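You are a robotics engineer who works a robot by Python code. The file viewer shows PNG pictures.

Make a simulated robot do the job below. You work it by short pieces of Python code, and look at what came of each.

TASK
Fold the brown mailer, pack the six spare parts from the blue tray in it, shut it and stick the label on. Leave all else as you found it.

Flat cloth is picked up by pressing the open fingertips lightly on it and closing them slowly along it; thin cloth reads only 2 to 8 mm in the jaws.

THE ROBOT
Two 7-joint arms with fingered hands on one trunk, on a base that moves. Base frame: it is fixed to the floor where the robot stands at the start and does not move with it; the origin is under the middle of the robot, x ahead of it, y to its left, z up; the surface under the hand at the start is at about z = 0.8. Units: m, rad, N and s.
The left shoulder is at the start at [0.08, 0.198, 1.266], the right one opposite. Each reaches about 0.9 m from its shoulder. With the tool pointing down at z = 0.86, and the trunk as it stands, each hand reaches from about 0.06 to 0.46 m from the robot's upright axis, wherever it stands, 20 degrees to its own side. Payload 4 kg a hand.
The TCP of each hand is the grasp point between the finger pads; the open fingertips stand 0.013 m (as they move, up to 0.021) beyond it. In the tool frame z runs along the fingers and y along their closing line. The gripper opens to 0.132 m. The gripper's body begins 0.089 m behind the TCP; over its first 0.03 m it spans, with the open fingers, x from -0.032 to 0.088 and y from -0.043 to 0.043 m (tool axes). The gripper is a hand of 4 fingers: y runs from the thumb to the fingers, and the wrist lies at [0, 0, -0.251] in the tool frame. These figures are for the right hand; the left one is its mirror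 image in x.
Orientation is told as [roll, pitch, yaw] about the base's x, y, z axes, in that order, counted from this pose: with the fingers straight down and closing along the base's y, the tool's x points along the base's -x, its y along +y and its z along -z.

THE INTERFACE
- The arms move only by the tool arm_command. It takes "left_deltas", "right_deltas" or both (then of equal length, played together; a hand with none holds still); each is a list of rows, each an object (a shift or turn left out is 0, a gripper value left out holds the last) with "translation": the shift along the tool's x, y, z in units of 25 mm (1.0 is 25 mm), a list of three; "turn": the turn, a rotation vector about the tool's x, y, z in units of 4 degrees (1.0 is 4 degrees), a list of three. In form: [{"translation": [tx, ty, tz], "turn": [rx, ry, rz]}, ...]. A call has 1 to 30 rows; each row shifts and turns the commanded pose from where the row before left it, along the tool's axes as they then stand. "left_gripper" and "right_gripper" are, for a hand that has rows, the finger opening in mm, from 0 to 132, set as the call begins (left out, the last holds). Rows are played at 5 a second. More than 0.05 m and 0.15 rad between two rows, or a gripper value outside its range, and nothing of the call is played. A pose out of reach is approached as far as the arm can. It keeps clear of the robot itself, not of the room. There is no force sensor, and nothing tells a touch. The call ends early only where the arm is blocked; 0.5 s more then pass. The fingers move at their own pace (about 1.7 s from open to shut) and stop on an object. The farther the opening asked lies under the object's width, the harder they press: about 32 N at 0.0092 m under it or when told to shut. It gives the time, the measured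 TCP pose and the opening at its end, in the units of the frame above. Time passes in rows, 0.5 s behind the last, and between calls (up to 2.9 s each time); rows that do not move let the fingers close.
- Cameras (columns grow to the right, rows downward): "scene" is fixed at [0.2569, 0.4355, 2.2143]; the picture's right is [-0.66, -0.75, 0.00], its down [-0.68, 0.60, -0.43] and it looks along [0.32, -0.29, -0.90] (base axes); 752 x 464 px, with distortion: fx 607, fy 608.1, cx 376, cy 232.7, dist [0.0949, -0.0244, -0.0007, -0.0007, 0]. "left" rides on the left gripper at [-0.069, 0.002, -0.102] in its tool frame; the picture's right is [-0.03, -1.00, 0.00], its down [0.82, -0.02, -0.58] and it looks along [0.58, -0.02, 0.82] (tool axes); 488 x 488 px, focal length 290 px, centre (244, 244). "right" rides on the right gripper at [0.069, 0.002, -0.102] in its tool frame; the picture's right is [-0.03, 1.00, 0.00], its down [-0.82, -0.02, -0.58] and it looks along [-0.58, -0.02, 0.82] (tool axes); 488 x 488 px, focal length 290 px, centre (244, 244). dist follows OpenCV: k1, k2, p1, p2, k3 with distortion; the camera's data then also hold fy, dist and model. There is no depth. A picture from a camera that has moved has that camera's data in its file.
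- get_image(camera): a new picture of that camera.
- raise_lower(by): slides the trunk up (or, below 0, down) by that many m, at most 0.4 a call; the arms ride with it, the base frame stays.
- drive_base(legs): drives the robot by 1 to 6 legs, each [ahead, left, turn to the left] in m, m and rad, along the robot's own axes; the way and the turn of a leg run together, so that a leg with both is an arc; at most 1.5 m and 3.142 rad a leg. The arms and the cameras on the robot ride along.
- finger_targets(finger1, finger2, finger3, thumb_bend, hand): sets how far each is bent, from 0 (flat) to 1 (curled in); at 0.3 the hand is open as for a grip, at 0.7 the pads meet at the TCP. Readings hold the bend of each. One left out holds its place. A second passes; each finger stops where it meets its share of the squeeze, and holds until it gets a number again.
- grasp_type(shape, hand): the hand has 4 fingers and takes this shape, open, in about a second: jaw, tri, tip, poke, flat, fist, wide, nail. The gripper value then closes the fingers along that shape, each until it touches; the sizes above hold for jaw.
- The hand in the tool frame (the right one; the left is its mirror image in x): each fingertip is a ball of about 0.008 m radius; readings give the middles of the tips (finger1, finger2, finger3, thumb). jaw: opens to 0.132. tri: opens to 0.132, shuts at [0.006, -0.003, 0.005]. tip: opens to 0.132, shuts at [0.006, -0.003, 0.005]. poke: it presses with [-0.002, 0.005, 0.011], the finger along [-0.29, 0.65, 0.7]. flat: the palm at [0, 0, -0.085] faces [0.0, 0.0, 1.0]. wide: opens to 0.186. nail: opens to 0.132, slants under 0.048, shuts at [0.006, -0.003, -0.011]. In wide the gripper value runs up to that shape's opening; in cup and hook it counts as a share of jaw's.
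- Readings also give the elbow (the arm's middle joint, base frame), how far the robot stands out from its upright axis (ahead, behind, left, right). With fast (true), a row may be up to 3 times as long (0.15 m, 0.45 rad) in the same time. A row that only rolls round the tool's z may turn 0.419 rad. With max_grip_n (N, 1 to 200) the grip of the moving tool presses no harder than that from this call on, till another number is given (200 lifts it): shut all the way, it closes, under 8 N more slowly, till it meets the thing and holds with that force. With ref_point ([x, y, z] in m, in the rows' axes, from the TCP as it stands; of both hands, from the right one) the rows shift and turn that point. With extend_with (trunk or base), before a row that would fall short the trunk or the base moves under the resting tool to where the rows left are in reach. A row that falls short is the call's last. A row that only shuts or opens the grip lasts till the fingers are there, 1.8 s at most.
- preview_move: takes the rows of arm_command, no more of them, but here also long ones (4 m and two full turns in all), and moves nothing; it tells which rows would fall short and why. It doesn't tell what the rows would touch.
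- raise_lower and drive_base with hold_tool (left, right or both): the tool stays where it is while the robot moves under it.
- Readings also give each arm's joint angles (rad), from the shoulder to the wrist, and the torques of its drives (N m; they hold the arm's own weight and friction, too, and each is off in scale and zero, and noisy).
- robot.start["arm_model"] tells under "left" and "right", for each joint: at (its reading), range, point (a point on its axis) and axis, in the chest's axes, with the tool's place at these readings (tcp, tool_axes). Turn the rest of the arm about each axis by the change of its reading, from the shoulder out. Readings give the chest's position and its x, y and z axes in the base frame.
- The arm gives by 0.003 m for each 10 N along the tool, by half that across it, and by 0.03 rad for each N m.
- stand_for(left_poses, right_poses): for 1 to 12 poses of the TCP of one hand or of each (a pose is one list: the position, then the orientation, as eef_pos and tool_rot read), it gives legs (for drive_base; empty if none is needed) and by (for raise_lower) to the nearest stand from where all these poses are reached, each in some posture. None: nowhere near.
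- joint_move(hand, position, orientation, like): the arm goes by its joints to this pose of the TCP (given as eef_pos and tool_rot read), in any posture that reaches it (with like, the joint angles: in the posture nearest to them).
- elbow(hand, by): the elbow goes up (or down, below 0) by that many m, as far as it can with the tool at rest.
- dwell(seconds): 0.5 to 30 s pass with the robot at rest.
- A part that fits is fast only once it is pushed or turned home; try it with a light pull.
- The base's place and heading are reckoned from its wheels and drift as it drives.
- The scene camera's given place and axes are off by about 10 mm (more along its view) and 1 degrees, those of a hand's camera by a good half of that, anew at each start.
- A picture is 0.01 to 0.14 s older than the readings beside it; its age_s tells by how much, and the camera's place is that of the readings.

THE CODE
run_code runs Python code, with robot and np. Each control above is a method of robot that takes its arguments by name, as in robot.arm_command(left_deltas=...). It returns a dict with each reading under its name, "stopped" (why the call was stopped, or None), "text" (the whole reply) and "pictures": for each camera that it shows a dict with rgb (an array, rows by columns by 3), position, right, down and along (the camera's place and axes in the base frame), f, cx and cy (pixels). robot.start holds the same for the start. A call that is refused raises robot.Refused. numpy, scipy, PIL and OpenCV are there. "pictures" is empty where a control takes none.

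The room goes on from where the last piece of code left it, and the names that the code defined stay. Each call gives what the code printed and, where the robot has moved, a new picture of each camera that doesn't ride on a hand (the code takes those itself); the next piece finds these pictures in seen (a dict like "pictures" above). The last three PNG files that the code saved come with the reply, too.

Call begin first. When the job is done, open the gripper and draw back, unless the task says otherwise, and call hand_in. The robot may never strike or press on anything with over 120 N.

Request:
begin()

```text
The code runs in /workdir/runs/start0.
clock: 0.0
left_eef_pos: [0.4998, -0.0303, 0.8977]
left_tool_rot: [0.0, 0.003, 0.0]
left_grip_width: 0.1318
left_shape: jaw
left_bend: [0.3, 0.3, 0.3, 0.3]
left_fingertips: [[-0.0176, 0.0736, 0.0048], [0.0184, 0.0737, 0.005], [0.018, -0.0734, 0.005], [-0.0172, -0.0751, 0.0047]]
left_joint angles: [-0.497, 0.169, 0.829, 1.059, 1.857, 2.85, -2.358]
left_joint torques: [-0.01, 19.0, 11.11, 5.51, 0.07, -0.02, -0.01]
left_elbow: [0.2433, 0.1054, 1.0392]
right_eef_pos: [0.3957, -0.4045, 0.8969]
right_tool_rot: [0.004, 0.0, 0.0]
right_grip_width: 0.132
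right_shape: jaw
right_bend: [0.3, 0.3, 0.3, 0.3]
right_fingertips: [[0.0179, 0.0748, 0.0056], [-0.0178, 0.0739, 0.0049], [-0.0181, -0.0737, 0.0044], [0.0183, -0.0745, 0.0047]]
right_joint angles: [0.585, -0.412, 1.33, 1.143, 1.847, 2.861, -0.309]
right_joint torques: [-1.23, 7.15, 12.5, 5.05, 0.25, -0.15, 0.0]
right_elbow: [0.1563, -0.2465, 1.0369]
trunk travel left (down, up): [-0.675, 0.165]
robot x, y, heading: [0.0017, 0.0015, -0.002]
stands out: [0.594, 0.275, 0.288, 0.488]
chest position: [0.0032, -0.0019, 1.2653]
chest axes: [[1.0, 0.0, -0.002], [0.0, 1.0, 0.0011], [0.002, -0.0011, 1.0]]
at 0 s; pictures: scene
```

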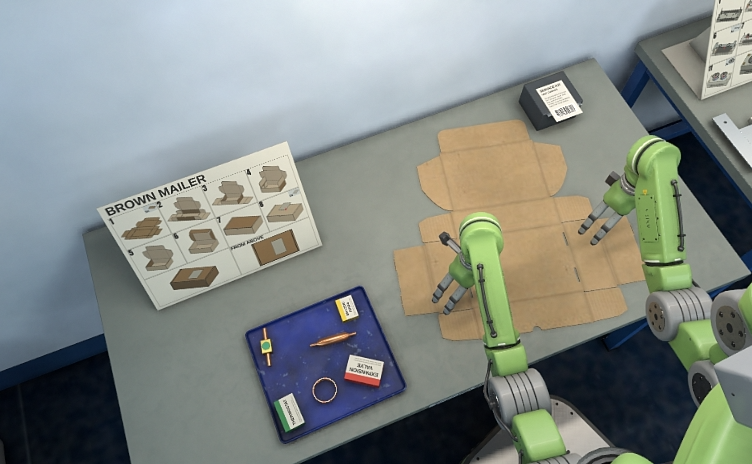

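```python
import numpy as np, cv2, json
from PIL import Image
print(robot.start.keys())
print(robot.start['text'][:200] if 'text' in robot.start else '')
print(robot.start['arm_model'])
p=robot.start['pictures']['scene']
print({k:v for k,v in p.items() if k!='rgb'})
def save(name,rgb,scale=1,crop=None):
    im=Image.fromarray(rgb)
    if crop: im=im.crop(crop)
    if scale!=1: im=im.resize((int(im.width*scale),int(im.height*scale)),Image.LANCZOS)
    im.save(name)
save('a.png',p['rgb'],4,(90,130,340,320))
save('b.png',p['rgb'],3,(370,50,680,350))
l=robot.get_image(camera='left'); print(l.keys()); print(l['text'])
r=robot.get_image(camera='right')
save('c.png',np.hstack([l['pictures']['left']['rgb'],r['pictures']['right']['rgb']]),1.5)
```

```text
dict_keys(['stopped', 'text', 'clock', 'left_eef_pos', 'left_tool_rot', 'left_grip_width', 'left_shape', 'left_bend', 'left_fingertips', 'left_joint angles', 'left_joint torques', 'left_elbow', 'right_eef_pos', 'right_tool_rot', 'right_grip_width', 'right_shape', 'right_bend', 'right_fingertips', 'right_joint angles', 'right_joint torques', 'right_elbow', 'trunk travel left (down, up)', 'robot x, y, heading', 'stands out', 'chest position', 'chest axes', 'pictures', 'arm_model'])
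clock: 0.0
left_eef_pos: [0.4998, -0.0303, 0.8977]
left_tool_rot: [0.0, 0.003, 0.0]
left_grip_width: 0.1318
left_shape: jaw
left_bend: [0.3, 0.3, 0.3, 0.3]
left_fingertips: [[-0.0176, 0.0736, 0.0048],
{'left': {'at': [-0.49794, 0.1686, 0.82973, 1.06011, 1.85651, 2.84925, -2.35759], 'range': [[-1.8675, 1.8675], [-1.15192, 2.16421], [-0.45379, 1.65806], [0.03491, 2.56563], [-2.86234, 2.86234], [-2.86234, 2.86234], [-3.00197, 3.00197]], 'point': [[0.0773, 0.199, 0.1001], [0.0775, 0.1989, 0.0001], [0.1026, 0.1853, -0.1654], [0.2439, 0.1085, -0.2257], [0.3345, 0.0592, -0.2116], [0.4953, -0.0282, -0.1139], [0.4955, -0.0283, -0.1839]], 'axis': [[-0.002, 0.0011, 1.0], [-0.4776, -0.8786, 0.0], [-0.4776, -0.8786, 0.0], [-0.4776, -0.8786, 0.0], [-0.7752, 0.4213, -0.4707], [-0.6148, 0.612, 0.4976], [-0.003, 0.0012, 1.0]], 'slides': [False, False, False, False, False, False, False], 'tcp': [0.4961, -0.0285, -0.3652], 'tool_axes': [[-1.0, -0.0001, -0.003], [-0.0001, 1.0, -0.0012], [0.003, -0.0012, -1.0]]}, 'right': {'at': [0.58469, -0.41155, 1.33029, 1.14302, 1.84726, 2.86059, -0.30823], 'range': [[-1.8675, 1.8675], [-1.15192, 2.16421], [-0.45379, 1.65806], [0.03491, 2.56563], [-2.86234, 2.86234], [-2.86234, 2.86234], [-3.00197, 3.00197]], 'point': [[0.0773, -0.196, 0.1006], [0.0775, -0.1961, 0.0005], [0.0218, -0.1592, -0.1536], [0.1515, -0.245, -0.2265], [0.2374, -0.3019, -0.212], [0.3898, -0.4028, -0.1137], [0.3901, -0.4029, -0.1837]], 'axis': [[0.002, -0.0011, -1.0], [-0.5519, -0.8339, -0.0002], [-0.5519, -0.8339, -0.0002], [-0.5519, -0.8339, -0.0002], [0.7345, -0.4862, 0.4735], [0.8268, -0.2636, -0.4969], [0.0036, -0.0012, -1.0]], 'slides': [False, False, False, False, False, False, False], 'tcp': [0.3907, -0.4031, -0.3651], 'tool_axes': [[-1.0, 0.0003, -0.0036], [0.0003, 1.0, -0.0012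], [0.0036, -0.0012, -1.0]]}}
{'position': array([0.2569, 0.4355, 2.2143]), 'right': array([-0.6601, -0.7512,  0.    ]), 'down': array([-0.6775,  0.5953, -0.432 ]), 'along': array([ 0.3245, -0.2852, -0.9019]), 'f': 607.0, 'cx': 376.0, 'cy': 232.7, 'fy': 608.1, 'dist': array([ 0.0949, -0.0244, -0.0007, -0.0007,  0.    ]), 'model': 'radial', 'age_s': 0.016}
dict_keys(['stopped', 'text', 'taken', 'pictures'])
taken
at 0 s; pictures: a.png, b.png, c.png
```

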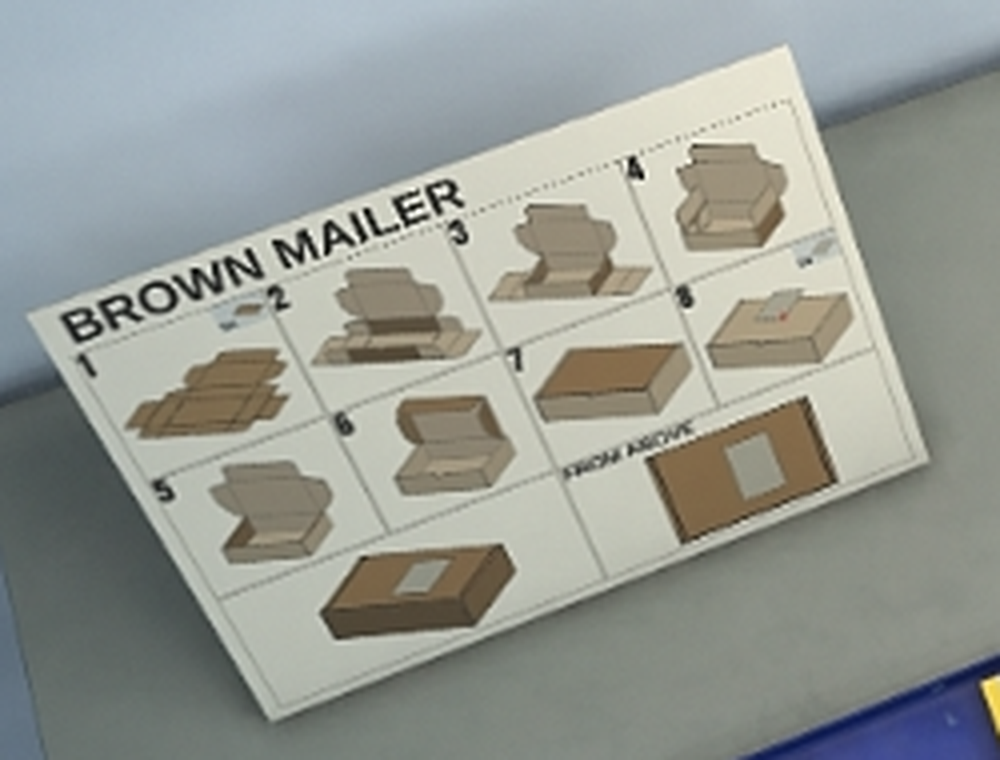

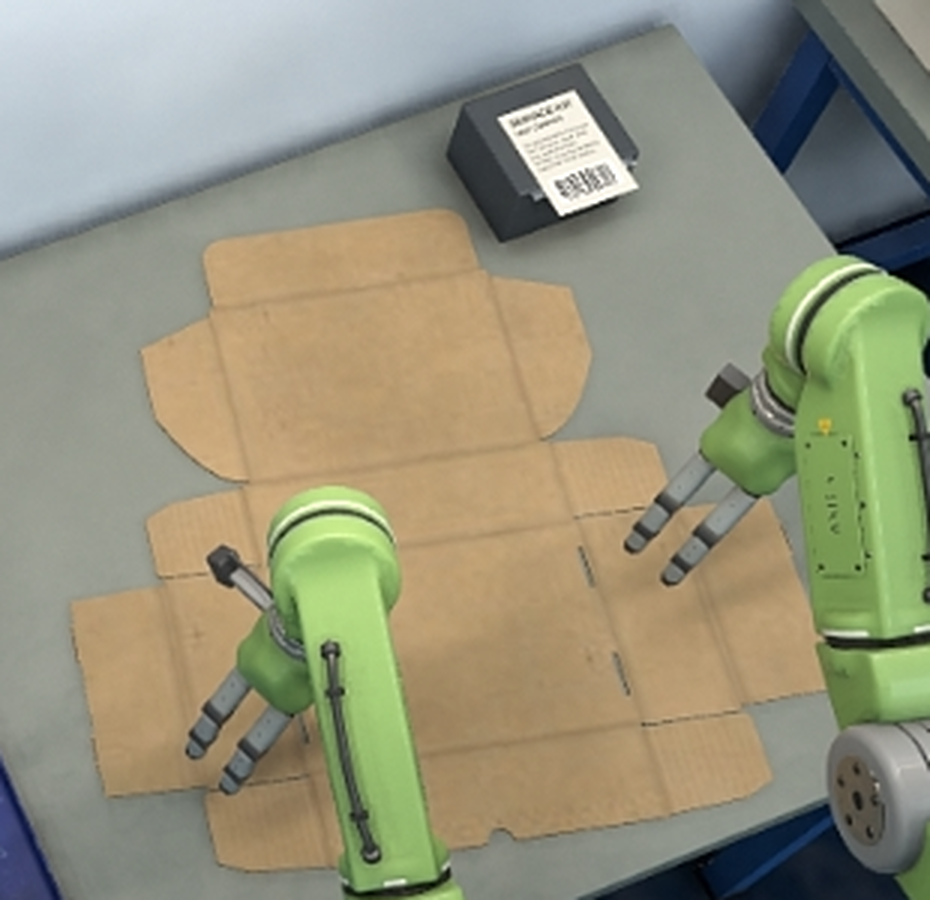

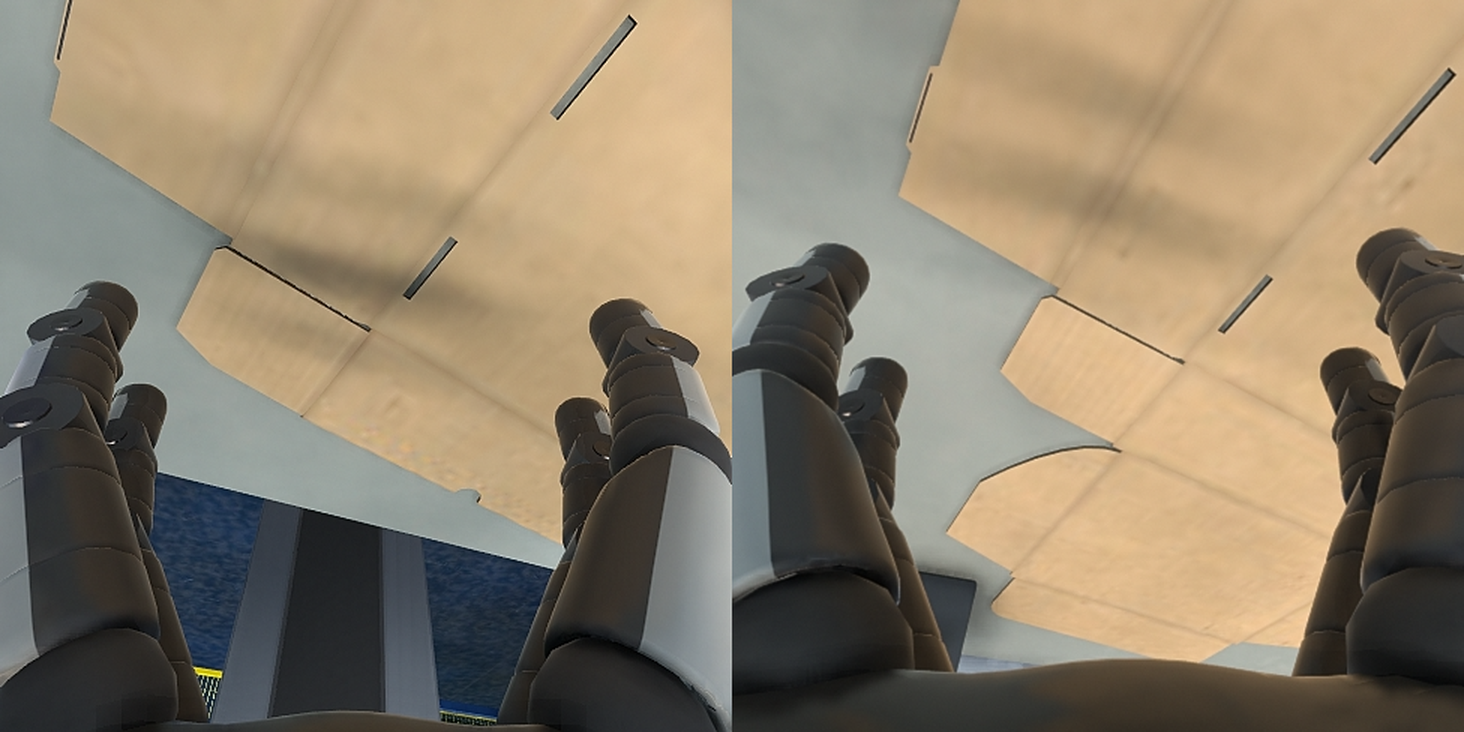

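```python
from scipy.spatial.transform import Rotation as Rot
np.set_printoptions(precision=4,suppress=True,linewidth=160)
D0=np.diag([-1.,1,-1])
def rpy2R(r): return Rot.from_euler('xyz',r).as_matrix()@D0
def R2rpy(R): return Rot.from_matrix(R@D0).as_euler('xyz')
def camR(p): 
    M=np.stack([p['right'],p['down'],p['along']],1)
    u,s,vt=np.linalg.svd(M); return u@vt
def camK(p): return np.array([[p['f'],0,p['cx']],[0,p.get('fy',p['f']),p['cy']],[0,0,1.]])
def proj(p,X):
    X=np.atleast_2d(np.array(X,float)); c=(X-p['position'])@camR(p)
    x=c[:,0]/c[:,2]; y=c[:,1]/c[:,2]
    if p.get('dist') is not None:
        k1,k2,p1,p2,k3=p['dist']; r2=x*x+y*y; s=1+k1*r2+k2*r2**2+k3*r2**3
        x,y=x*s+2*p1*x*y+p2*(r2+2*x*x), y*s+p1*(r2+2*y*y)+2*p2*x*y
    uv=np.stack([p['f']*x+p['cx'],p.get('fy',p['f'])*y+p['cy']],1)
    uv[c[:,2]<=0.005]=-1e4
    return uv
def ray(p,uv):
    uv=np.atleast_2d(np.array(uv,float))
    n=cv2.undistortPoints(uv.reshape(-1,1,2),camK(p),np.array(p['dist']) if p.get('dist') is not None else None).reshape(-1,2)
    d=np.c_[n,np.ones(len(n))]@camR(p).T
    return d/np.linalg.norm(d,axis=1,keepdims=True)
def hit(p,uv,z=0.8):
    d=ray(p,uv); t=(z-p['position'][2])/d[:,2]
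    return p['position']+d*t[:,None]
def topview(p,x0,x1,y0,y1,z=0.8,res=0.001,grid=0.1):
    xs=np.arange(x1,x0,-res); ys=np.arange(y1,y0,-res)
    X,Y=np.meshgrid(xs,ys,indexing='ij')
    uv=proj(p,np.c_[X.ravel(),Y.ravel(),np.full(X.size,z)]).reshape(X.shape+(2,)).astype(np.float32)
    im=cv2.remap(p['rgb'],uv[...,0],uv[...,1],cv2.INTER_CUBIC)
    if grid:
        for x in np.arange(np.ceil(x0/grid)*grid,x1,grid):
            r=int(round((x1-x)/res)); cv2.line(im,(0,r),(im.shape[1],r),(255,255,0),1); cv2.putText(im,'%.2f'%x,(2,r-2),0,0.45,(255,0,0),1)
        for y in np.arange(np.ceil(y0/grid)*grid,y1,grid):
            c=int(round((y1-y)/res)); cv2.line(im,(c,0),(c,im.shape[0]),(255,255,0),1); cv2.putText(im,'%.2f'%y,(c+2,12),0,0.45,(255,0,0),1)
    return im
save('a.png',topview(p,0.0,1.4,-0.9,0.9,res=0.0015))
```

```text
at 0 s; pictures: a.png
```

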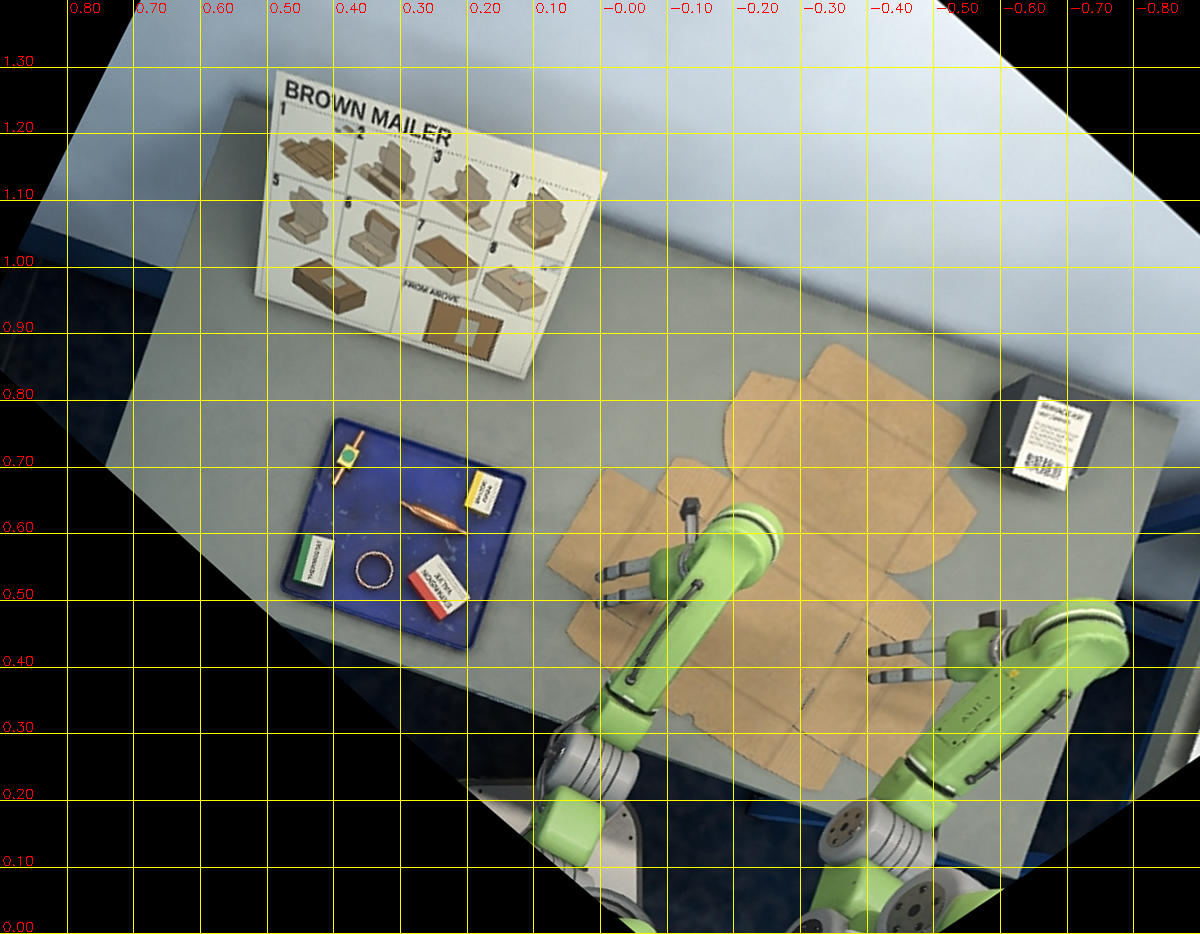

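```python
import time
S=dict(robot.start)
def upd(r):
    for k,v in r.items():
        if k not in('pictures',): S[k]=v
    if r.get('stopped'): print('STOPPED:',r['stopped'])
    return r
def pose(h): return np.array(S[h+'_eef_pos']),rpy2R(S[h+'_tool_rot'])
CMD={h:pose(h) for h in('left','right')}
def rows_from(P0,R0,path):
    rows=[]
    for P,R in path:
        t=R0.T@(P-P0)/0.025; w=Rot.from_matrix(R0.T@R).as_rotvec()/np.radians(4)
        rows.append({'translation':[float(a) for a in t],'turn':[float(a) for a in w]}); P0,R0=P,R
    return rows
def interp(P0,R0,P1,R1,n):
    w=Rot.from_matrix(R0.T@R1).as_rotvec()
    return [(P0+(P1-P0)*i/n,R0@Rot.from_rotvec(w*i/n).as_matrix()) for i in range(1,n+1)]
def nsteps(P0,R0,P1,R1,v,w): 
    return max(1,int(np.ceil(np.linalg.norm(P1-P0)/v-1e-6)),int(np.ceil(Rot.from_matrix(R0.T@R1).magnitude()/w-1e-6)))
def st(h):
    P,R=pose(h); return '%s P=%s rpy=%s grip=%.4f'%(h,P,np.degrees(S[h+'_tool_rot']).round(1),S[h+'_grip_width'])
P,R=pose('left')
r=upd(robot.arm_command(left_deltas=rows_from(P,R,interp(P,R,P+[-0.05,0.15,0.15],R,8)),right_deltas=rows_from(*pose('right'),interp(*pose('right'),pose('right')[0]+[-0.1,-0.1,0.15],pose('right')[1],8))))
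print(r['text']); print(r['pictures'].keys())
```

```text
clock: 1.9
left_eef_pos: [0.4803, 0.0249, 0.956]
left_tool_rot: [0.0, 0.003, 0.0]
left_grip_width: 0.1318
left_shape: jaw
left_bend: [0.3, 0.3, 0.3, 0.3]
left_fingertips: [[-0.0176, 0.0736, 0.0048], [0.0184, 0.0737, 0.005], [0.018, -0.0734, 0.005], [-0.0172, -0.0751, 0.0047]]
left_joint angles: [-0.407, -0.143, 1.477, 0.731, 1.826, 2.882, -2.478]
left_joint torques: [0.16, 15.01, 11.69, 5.21, 0.08, 0.0, -0.05]
left_elbow: [0.2167, 0.1406, 1.0921]
right_eef_pos: [0.3656, -0.4361, 0.9425]
right_tool_rot: [-0.003, -0.004, 0.001]
right_grip_width: 0.132
right_shape: jaw
right_bend: [0.3, 0.3, 0.3, 0.3]
right_fingertips: [[0.0179, 0.0748, 0.0056], [-0.0178, 0.0739, 0.0049], [-0.0181, -0.0737, 0.0044], [0.0183, -0.0745, 0.0047]]
right_joint angles: [0.698, -0.527, 1.651, 0.948, 1.834, 2.876, -0.436]
right_joint torques: [-0.77, 6.73, 13.4, 4.78, 0.23, -0.17, 0.01]
right_elbow: [0.1451, -0.2513, 1.0797]
right hand out of reach, approached as far as the arm can: row 3 (row 3: joint 3, 6 at its end (1 is at the shoulder); short by 0.016 m and 0.0 rad)
left joints allow a turn about the tool's z of: [0.698, -5.411]
right joints allow a turn about the tool's z of: [3.316, -2.618]
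trunk travel left (down, up): [-0.675, 0.165]
robot x, y, heading: [0.0017, 0.0015, -0.002]
stands out: [0.575, 0.275, 0.286, 0.518]
chest position: [0.003, -0.0017, 1.2653]
chest axes: [[1.0, 0.0, -0.0018], [0.0, 1.0, 0.0009], [0.0018, -0.0009, 1.0]]
dict_keys([])
at 2 s; pictures: scene
```

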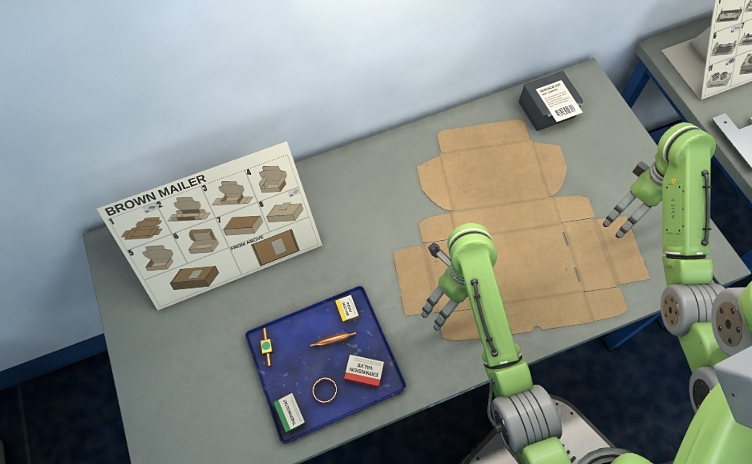

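```python
r=upd(robot.raise_lower(by=0.15)); print(r['text'])
AM=robot.start['arm_model']
def chest():
    return np.array(S['chest position']),np.array(S['chest axes']).T
def fk(h,q,ch=None,links=False):
    m=AM[h]; R=np.eye(3); t=np.zeros(3); pts=[]; axs=[]
    for i in range(7):
        a=np.array(m['axis'][i]); a=a/np.linalg.norm(a); p0=np.array(m['point'][i])
        pts.append(R@p0+t); axs.append(R@a)
        Ri=Rot.from_rotvec(a*(q[i]-m['at'][i])).as_matrix()
        t=t+R@(p0-Ri@p0); R=R@Ri
    P=R@np.array(m['tcp'])+t; RT=R@np.array(m['tool_axes']).T
    c,C=ch or chest()
    if links: return c+C@P,C@RT,np.array(pts)@C.T+c,np.array(axs)@C.T
    return c+C@P,C@RT
for h in('left','right'):
    P,R=fk(h,S[h+'_joint angles']); print(P,R2rpy(R),st(h))
```

```text
clock: 4.1
left_eef_pos: [0.4791, 0.0258, 1.1061]
left_tool_rot: [0.0, 0.003, 0.0]
left_grip_width: 0.1318
left_shape: jaw
left_bend: [0.3, 0.3, 0.3, 0.3]
left_fingertips: [[-0.0176, 0.0736, 0.0048], [0.0184, 0.0737, 0.005], [0.018, -0.0734, 0.005], [-0.0172, -0.0751, 0.0047]]
left_joint angles: [-0.407, -0.15, 1.503, 0.709, 1.84, 2.866, -2.464]
left_joint torques: [0.05, 16.1, 11.94, 5.3, 0.05, 0.07, -0.06]
left_elbow: [0.2128, 0.1378, 1.2453]
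right_eef_pos: [0.3645, -0.4352, 1.0921]
right_tool_rot: [-0.003, -0.004, 0.001]
right_grip_width: 0.132
right_shape: jaw
right_bend: [0.3, 0.3, 0.3, 0.3]
right_fingertips: [[0.0179, 0.0748, 0.0056], [-0.0178, 0.0739, 0.0049], [-0.0181, -0.0737, 0.0044], [0.0183, -0.0745, 0.0047]]
right_joint angles: [0.698, -0.539, 1.681, 0.923, 1.861, 2.847, -0.41]
right_joint torques: [-0.96, 6.37, 13.58, 4.65, 0.13, -0.04, 0.0]
right_elbow: [0.1396, -0.2486, 1.231]
trunk travel left (down, up): [-0.825, 0.015]
robot x, y, heading: [0.0017, 0.0015, -0.002]
stands out: [0.574, 0.275, 0.286, 0.518]
chest position: [0.0021, -0.0022, 1.4127]
chest axes: [[1.0, 0.0, -0.0017], [0.0, 1.0, 0.0009], [0.0017, -0.0009, 1.0]]
[0.4773 0.0256 1.1067] [ 0.0005 -0.0012  0.0008] left P=[0.4791 0.0258 1.1061] rpy=[0.  0.2 0. ] grip=0.1318
[ 0.3628 -0.4354  1.0935] [-0.004  -0.0074  0.0014] right P=[ 0.3645 -0.4352  1.0921] rpy=[-0.2 -0.2  0.1] grip=0.1320
at 4 s; pictures: scene
```

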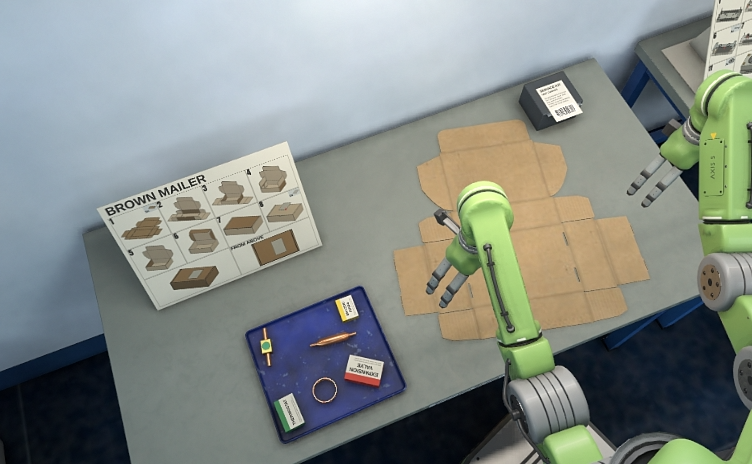

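```python
from scipy.optimize import least_squares
def ik(h,P,R,q0=None,ch=None,margin=0.02,reg=0.002):
    m=AM[h]; lo=np.array(m['range'])[:,0]+margin; hi=np.array(m['range'])[:,1]-margin
    q=np.clip(np.array(S[h+'_joint angles'] if q0 is None else q0,float),lo,hi); 
    for it in range(120):
        Pc,Rc,pts,axs=fk(h,q,ch,True)
        e=np.r_[P-Pc,0.3*Rot.from_matrix(R@Rc.T).as_rotvec()]
        if np.linalg.norm(e)<2e-4: break
        J=np.vstack([np.cross(axs,Pc-pts).T,0.3*axs.T])
        act=np.ones(7,bool)
        for k in range(4):
            Ja=J*act; dq=Ja.T@np.linalg.solve(Ja@Ja.T+reg**2*np.eye(6)+0.02*np.dot(e,e)*np.eye(6),e)
            bad=((q<=lo+1e-9)&(dq<0))|((q>=hi-1e-9)&(dq>0))
            if not bad.any(): break
            act&=~bad
        s=min(1,0.3/max(1e-9,np.abs(dq).max())); q=np.clip(q+s*dq,lo,hi)
        if np.abs(dq).max()<1e-5: break
    return q,np.linalg.norm(e[:3]),np.linalg.norm(e[3:])/0.3
def rpyd(r,p,y): return rpy2R(np.radians([r,p,y]))
def pic(cam):
    return robot.get_image(camera=cam)['pictures'][cam]
def short(r):
    for l in r['text'].split('\n'):
        if any(w in l for w in('out of reach','block','short','stopp','back','refus')): print('  !!',l)
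def play(paths,grips={},**kw):
    # paths: {hand:[(P,R),...]} starting from the measured pose
    n=max(len(v) for v in paths.values()); paths={h:list(v)+[v[-1]]*(n-len(v)) for h,v in paths.items()}
    i=0
    while i<n:
        a={}
        for h,v in paths.items():
            P0,R0=CMD[h]
            a[h+'_deltas']=rows_from(P0,R0,v[i:i+30])
            if h in grips and i==0: a[h+'_gripper']=float(grips[h])
        r=upd(robot.arm_command(**a,**kw)); short(r)
        bad=r['stopped'] or 'out of reach' in r['text']
        for h,v in paths.items(): CMD[h]=pose(h) if bad else v[i:i+30][-1]
        if bad: break
        i+=30
    return r
def sync(h=None):
    for k in([h] if h else('left','right')): CMD[k]=pose(k)
def go(h,P=None,R=None,v=0.03,w=0.12,grip=None,**kw):
    P0,R0=CMD[h]; P=P0 if P is None else np.array(P,float); R=R0 if R is None else R
    r=play({h:interp(P0,R0,P,R,nsteps(P0,R0,P,R,v,w))},{} if grip is None else {h:grip},**kw)
    print(st(h),'err',((pose(h)[0]-P)*1000).round(1)); return r
sync()
Pt=np.array([0.70,0.37,1.08]); Rt=rpyd(0,-85,-19)
print(ik('left',Pt,Rt))
P0,R0=CMD['left']
print(robot.preview_move(left_deltas=rows_from(P0,R0,interp(P0,R0,Pt,Rt,15)))['text'])
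```

```text
(array([ 0.5863,  0.5767, -0.4198,  1.4987,  1.6924, -1.0922,  0.4672]), np.float64(4.2489717418995216e-05), np.float64(0.0001016998711781394))
left hand would fall short: row 9, 10, 11, 12, 13, 14, 15 (row 9: joint 5 at its end (1 is at the shoulder); short by 0.024 m and 0.087 rad; another posture of the arm reaches the last pose; with extend_with the robot looks for a place from which the rows are in reach)
left fingertips at the last pose, as now bent (base frame): [[0.731, 0.437, 1.098], [0.728, 0.438, 1.062], [0.68, 0.298, 1.062], [0.682, 0.297, 1.097]]
at 4 s; pictures: scene
```

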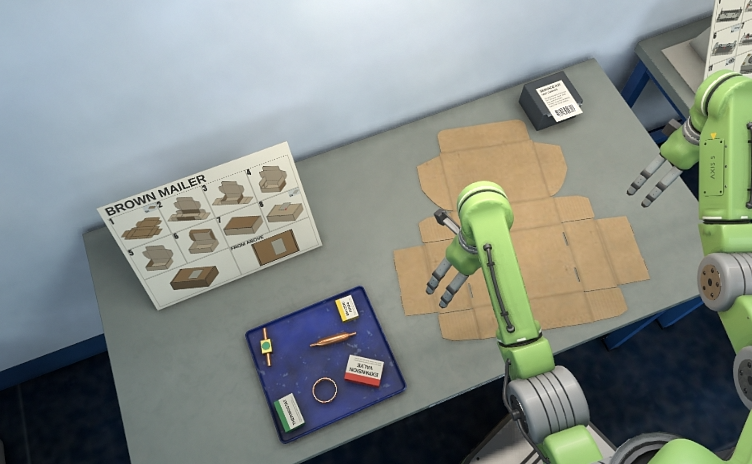

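```python
def jm(h,P,R,like=None):
    a=dict(hand=h,position=[float(x) for x in P],orientation=[float(x) for x in R2rpy(R)])
    if like is not None: a['like']=[float(x) for x in like]
    r=upd(robot.joint_move(**a)); short(r); sync(); print(st(h),S[h+'_joint angles']); return r
r=jm('left',[0.70,0.37,1.10],rpyd(0,-80,-19))
c=pic('left'); save('a.png',c['rgb'],2)
```

```text
left P=[0.7    0.371  1.0997] rpy=[  0.3 -80.  -19.3] grip=0.1318 [0.583, 0.035, 0.787, 0.81, 1.607, -1.1, 0.501]
at 10 s; pictures: scene, a.png
```

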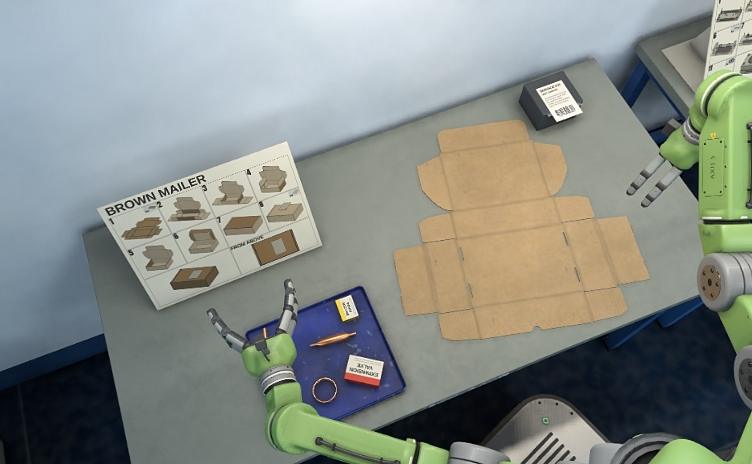

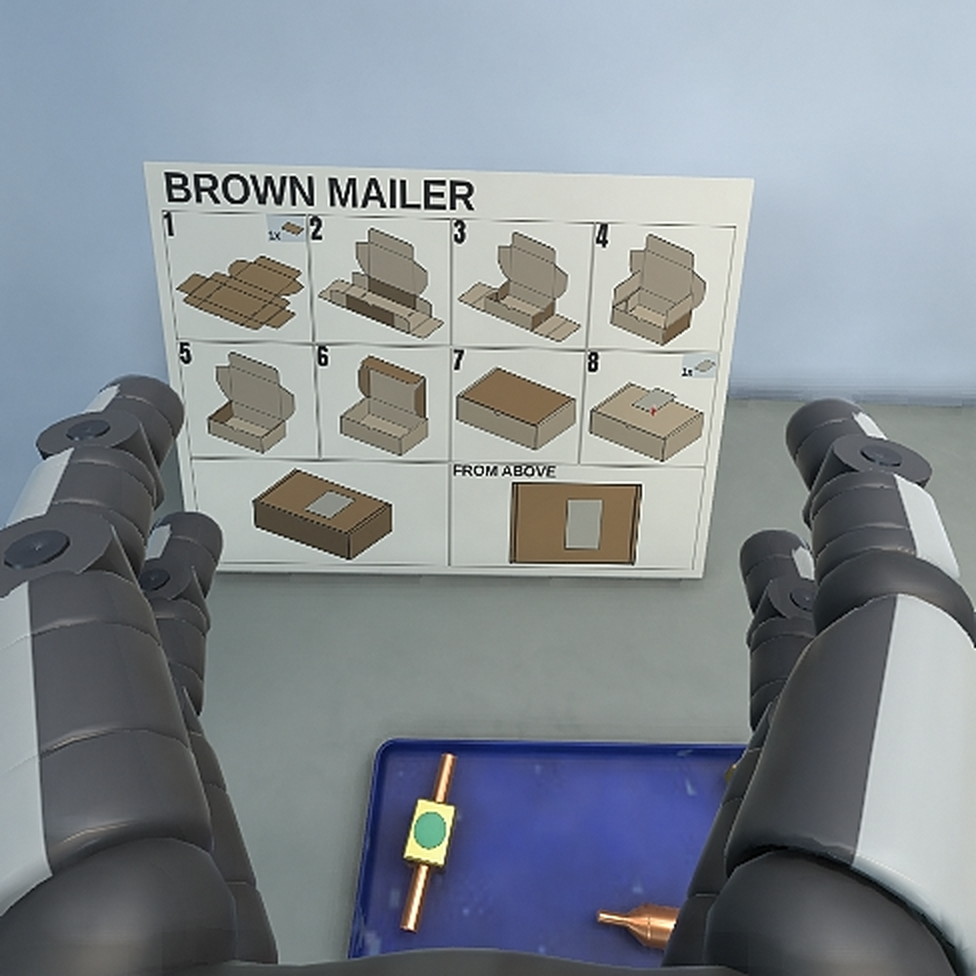

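```python
scene0=seen['scene']; card0=c
r=go('left',[0.84,0.33,1.03],rpyd(0,-85,-19))
c=pic('left'); card1=c; save('a.png',c['rgb'],2.5)
save('b.png',topview(scene0,0.15,0.95,-0.8,0.15,res=0.0008))
```

```text
!! left hand out of reach, approached as far as the arm can: row 6 (row 6: the arm is stretched; short by 0.027 m and 0.017 rad)
left P=[0.8163 0.3343 1.0413] rpy=[ -2.6 -84.4 -16.4] grip=0.1318 err [-23.7   4.3  11.3]
at 11 s; pictures: scene, a.png, b.png
```

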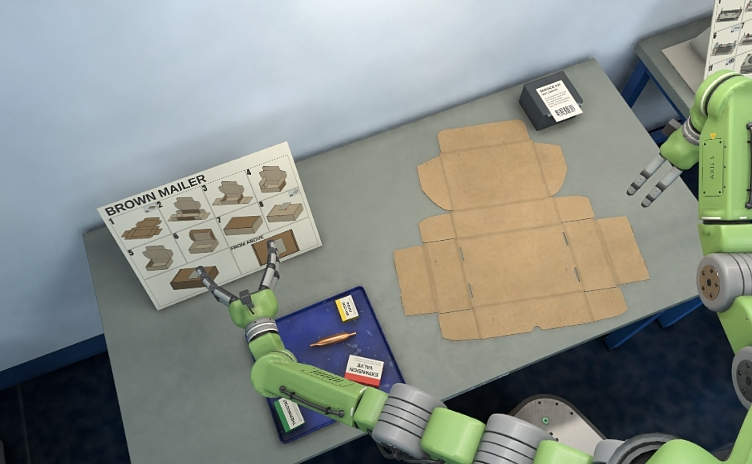

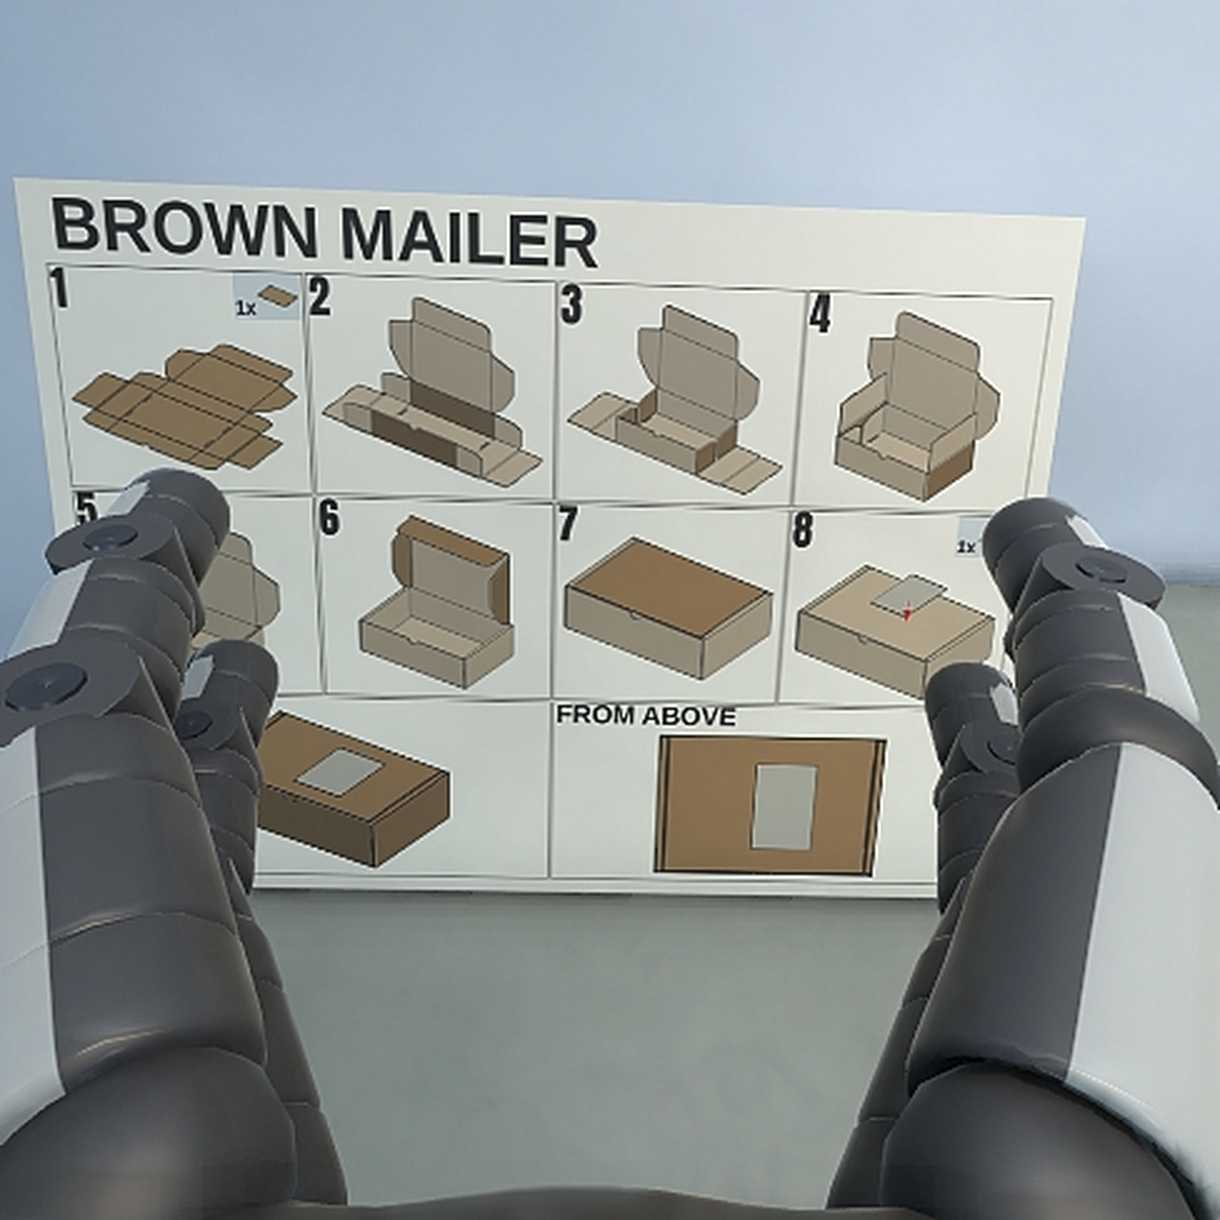

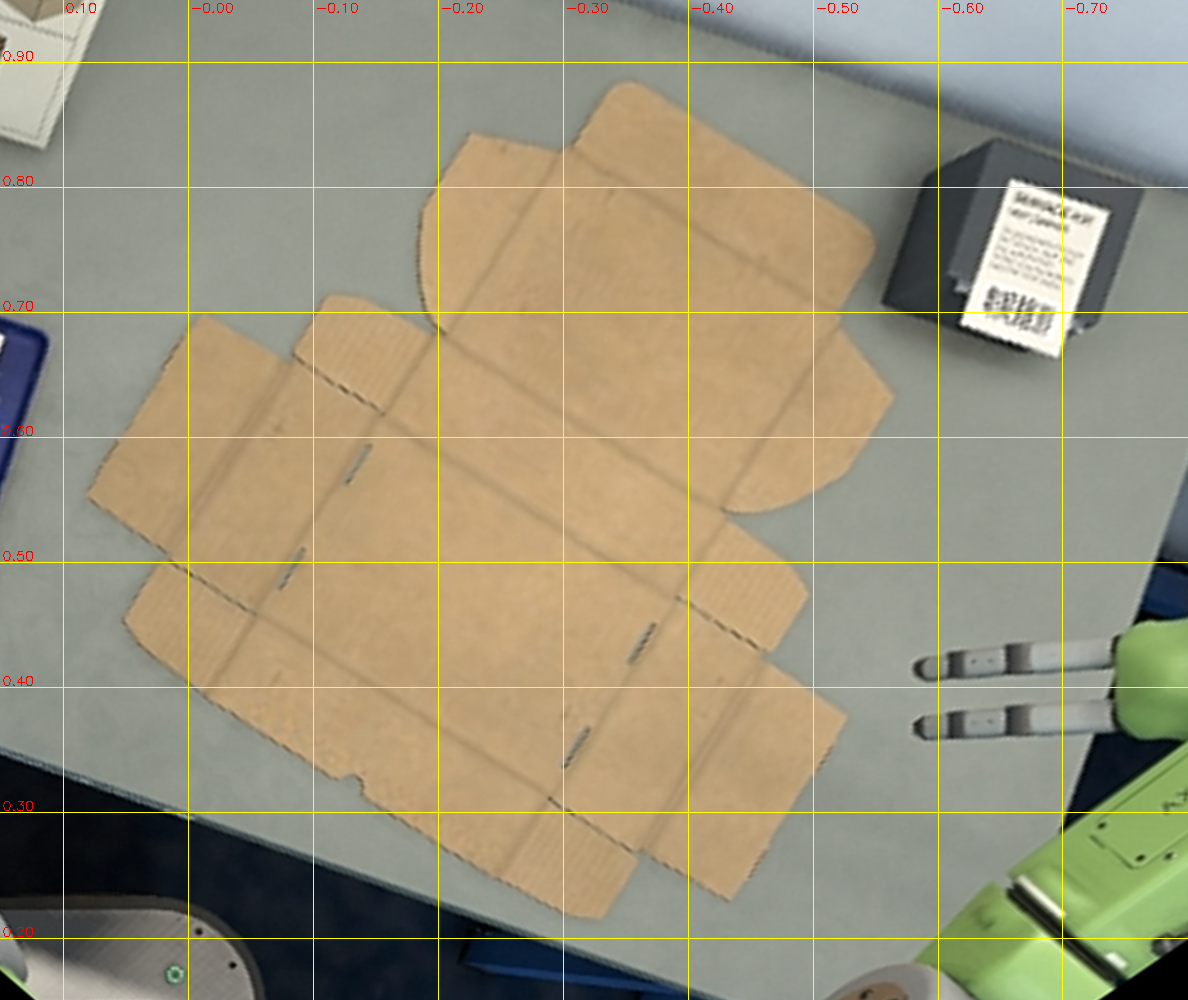

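```python
r=go('left',[0.65,0.33,1.10],rpyd(0,-75,-19))
r=jm('left',[0.42,0.20,1.03],rpyd(0,-15,0))
r=upd(robot.drive_base(legs=[[0.0,-0.06,-0.332]])); print(r['text']); sync()
```

```text
left P=[0.6503 0.3316 1.102 ] rpy=[  0.9 -74.7 -19.5] grip=0.1318 err [0.3 1.6 2. ]
left P=[0.4204 0.1997 1.0306] rpy=[  0.  -15.2  -0.2] grip=0.1318 [0.01, -0.84, 1.323, 1.559, 0.794, -2.224, 2.351]
clock: 18.4
left_eef_pos: [0.4517, -0.0111, 1.03]
left_tool_rot: [0.001, -0.266, -0.344]
left_grip_width: 0.1318
left_shape: jaw
left_bend: [0.3, 0.3, 0.3, 0.3]
left_fingertips: [[-0.0176, 0.0736, 0.0048], [0.0184, 0.0737, 0.005], [0.018, -0.0734, 0.005], [-0.0172, -0.0751, 0.0047]]
left_joint angles: [0.01, -0.84, 1.323, 1.559, 0.794, -2.224, 2.351]
left_joint torques: [-0.07, 4.92, 9.74, 5.86, 0.08, 0.19, -0.04]
left_elbow: [0.1154, 0.1068, 1.1657]
right_eef_pos: [0.1883, -0.5918, 1.0905]
right_tool_rot: [-0.001, -0.004, -0.342]
right_grip_width: 0.132
right_shape: jaw
right_bend: [0.3, 0.3, 0.3, 0.3]
right_fingertips: [[0.0179, 0.0748, 0.0056], [-0.0178, 0.0739, 0.0049], [-0.0181, -0.0737, 0.0044], [0.0183, -0.0745, 0.0047]]
right_joint angles: [0.696, -0.529, 1.679, 0.92, 1.829, 2.88, -0.438]
right_joint torques: [-0.89, 6.76, 13.67, 5.21, 0.26, -0.09, 0.0]
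right_elbow: [0.0416, -0.3437, 1.2328]
trunk travel left (down, up): [-0.82, 0.02]
robot x, y, heading: [-0.0107, -0.0561, -0.339]
stands out: [0.478, 0.275, 0.282, 0.519]
chest position: [-0.0089, -0.0608, 1.4104]
chest axes: [[0.9429, -0.3332, -0.0009], [0.3332, 0.9428, 0.0016], [0.0004, -0.0018, 1.0]]
at 18 s; pictures: scene
```

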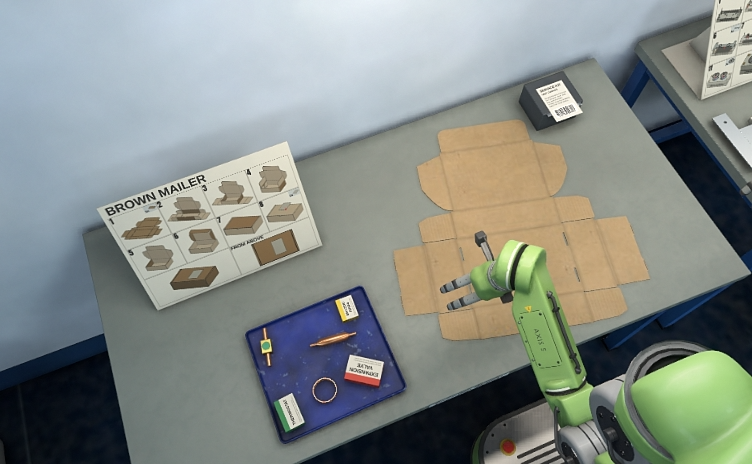

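```python
WO=np.array([-0.0107,-0.0561,0]); WR=Rot.from_euler('z',-0.339).as_matrix()
def toT(P): return (np.array(P)-WO)@WR
def toB(P): return np.array(P)@WR.T+WO
def pose(h): return toT(S[h+'_eef_pos']),WR.T@rpy2R(S[h+'_tool_rot'])
def chest(): return toT(S['chest position']),WR.T@np.array(S['chest axes']).T
def st(h):
    P,R=pose(h); return '%s P=%s rpy=%s grip=%.4f'%(h,P,np.degrees(R2rpy(R)).round(1),S[h+'_grip_width'])
def jm(h,P,R,like=None):
    a=dict(hand=h,position=[float(x) for x in toB(P)],orientation=[float(x) for x in R2rpy(WR@R)])
    if like is not None: a['like']=[float(x) for x in like]
    r=upd(robot.joint_move(**a)); short(r); sync(); print(st(h),S[h+'_joint angles']); return r
CAL={'left':np.zeros(6),'right':np.zeros(6),'scene':np.zeros(6)}
def conv(p,cam):
    q=dict(p); q['cam']=cam
    q['pos0']=toT(p['position']); q['R0']=WR.T@camR(p)
    if cam!='scene': q['tool']=pose(cam)
    return applycal(q)
def applycal(q,c=None):
    c=CAL[q['cam']] if c is None else c; q=dict(q)
    R=q['R0']@Rot.from_rotvec(c[3:6]).as_matrix(); q['position']=q['pos0']+q['R0']@c[:3]
    q['right'],q['down'],q['along']=R.T
    return q
def pic(cam): return conv(robot.get_image(camera=cam)['pictures'][cam],cam)
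sync()
sc0=conv(scene0,'scene')
save('a.png',topview(sc0,0.2,0.95,-0.65,0.75,res=0.0011))
def prev(h,P,R):
    P0,R0=CMD[h]; n=min(30,nsteps(P0,R0,np.array(P),R,0.03,0.12))
    t=robot.preview_move(**{h+'_deltas':rows_from(P0,R0,interp(P0,R0,np.array(P),R,n))})['text']
    return t.split('\n')[0]
print(st('left'),st('right'))
c=pic('left'); save('b.png',c['rgb'],2)
```

```text
left P=[0.4211 0.1962 1.03  ] rpy=[  0.1 -15.2  -0.3] grip=0.1318 right P=[ 0.3658 -0.439   1.0905] rpy=[-0.1 -0.2 -0.2] grip=0.1320
at 18 s; pictures: a.png, b.png
```

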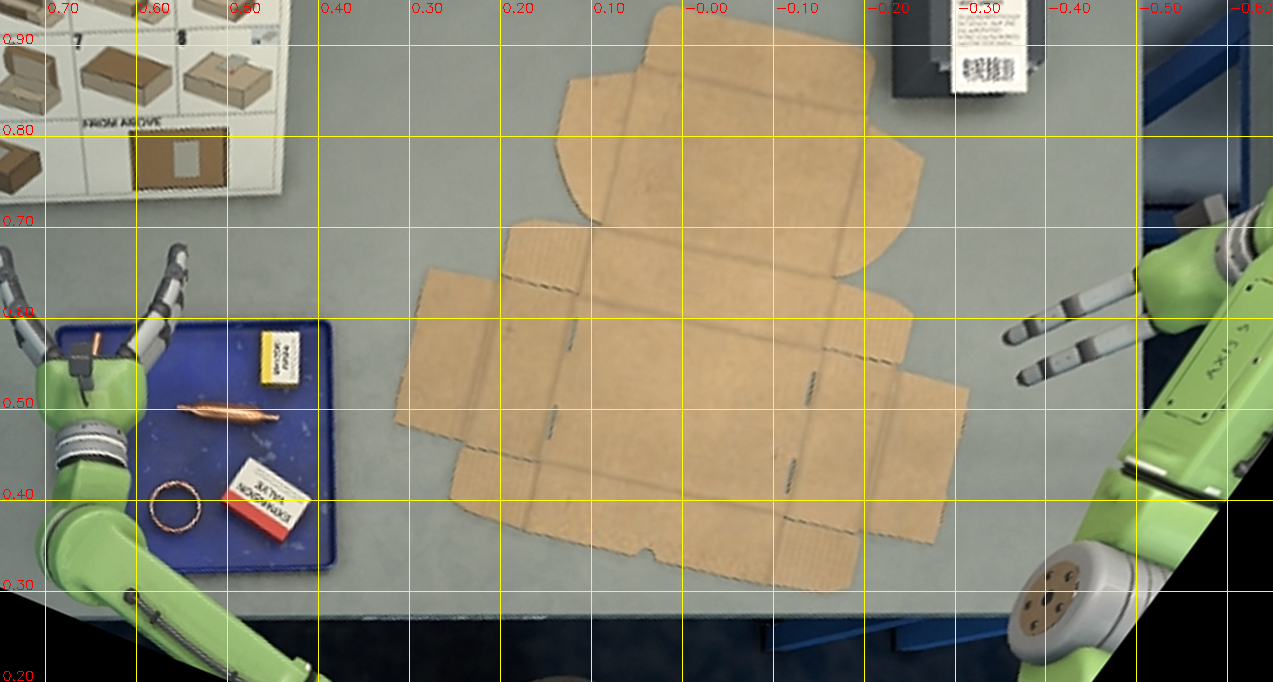

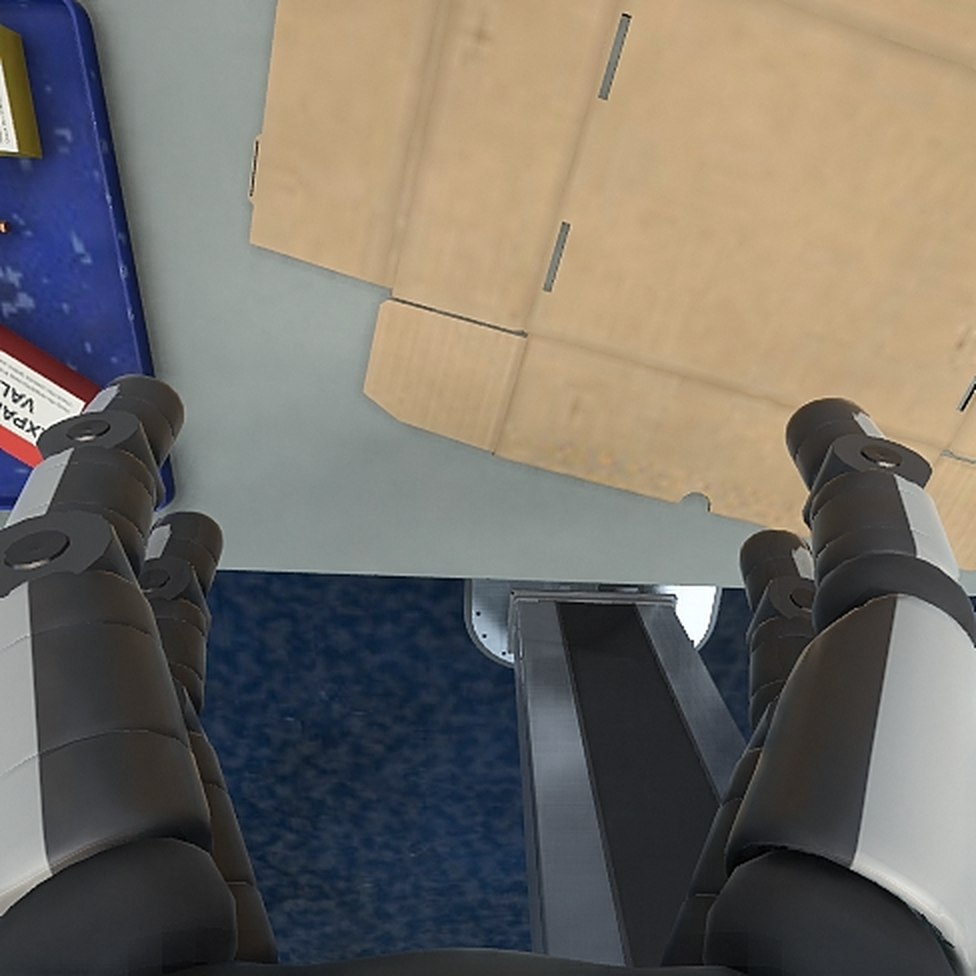

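```python
def moveto(h,P,R,v=0.04,w=0.14):
    t=prev(h,P,R)
    if 'fall short' in t:
        try: return jm(h,P,R)
        except robot.Refused as e: print('refused',e); return None
    return go(h,P,R,v=v,w=w)
def aim(h,target,dist,R):
    # TCP pose so that the camera's axis meets target at dist
    s=-1 if h=='left' else 1
    cp=np.array([0.069*s,0.002,-0.102]); al=np.array([-0.58*s,-0.02,0.82])
    return np.array(target)-R@(cp+dist*al)
views={'left':[],'right':[]}
for tgt,d,e in [((0.48,0.10,0.8),0.30,(0,-30,0)),((0.46,0.05,0.8),0.33,(0,-15,-50)),((0.48,0.0,0.8),0.33,(0,-10,-100)),((0.50,0.05,0.8),0.33,(0,15,-150)),((0.47,0.12,0.8),0.25,(0,-15,30)),((0.47,0.05,0.8),0.38,(0,-45,-10))]:
    R=rpyd(*e); P=aim('left',tgt,d,R); print('->',P)
    if moveto('left',P,R) is None: continue
    upd(robot.dwell(seconds=0.5)); views['left'].append(pic('left'))
def sheet(ims,n=3):
    ims=list(ims)
    while len(ims)%n: ims.append(np.zeros_like(ims[0]))
    return np.vstack([np.hstack(ims[i:i+n]) for i in range(0,len(ims),n)])
save('a.png',sheet([v['rgb'] for v in views['left']]))
```

```text
-> [0.4989 0.104  0.9772]
left P=[0.4998 0.1053 0.9775] rpy=[  0.1 -29.7   0.2] grip=0.1318 err [0.9 1.3 0.3]
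-> [ 0.5115 -0.0042  0.9945]
left P=[ 0.5136 -0.0029  0.994 ] rpy=[  0.  -15.  -49.8] grip=0.1318 err [ 2.1  1.3 -0.5]
-> [ 0.4687 -0.0907  0.9873]
left P=[ 0.4712 -0.0897  0.987 ] rpy=[   0.1   -9.9 -100. ] grip=0.1318 err [ 2.6  1.  -0.3]
-> [ 0.3621 -0.0349  0.9312]
left P=[ 0.3642 -0.035   0.9318] rpy=[   0.    14.9 -149.7] grip=0.1318 err [ 2.  -0.1  0.6]
-> [0.509  0.146  0.9192]
left P=[0.509  0.1472 0.9195] rpy=[ -0.1 -15.   30.1] grip=0.1318 [-0.213, -0.36, 1.004, 1.042, 0.387, -1.796, 2.866]
-> [0.4304 0.0627 1.0553]
left P=[0.4299 0.0616 1.0548] rpy=[  0.3 -45.  -10.1] grip=0.1318 err [-0.5 -1.1 -0.5]
at 34 s; pictures: scene, a.png
```

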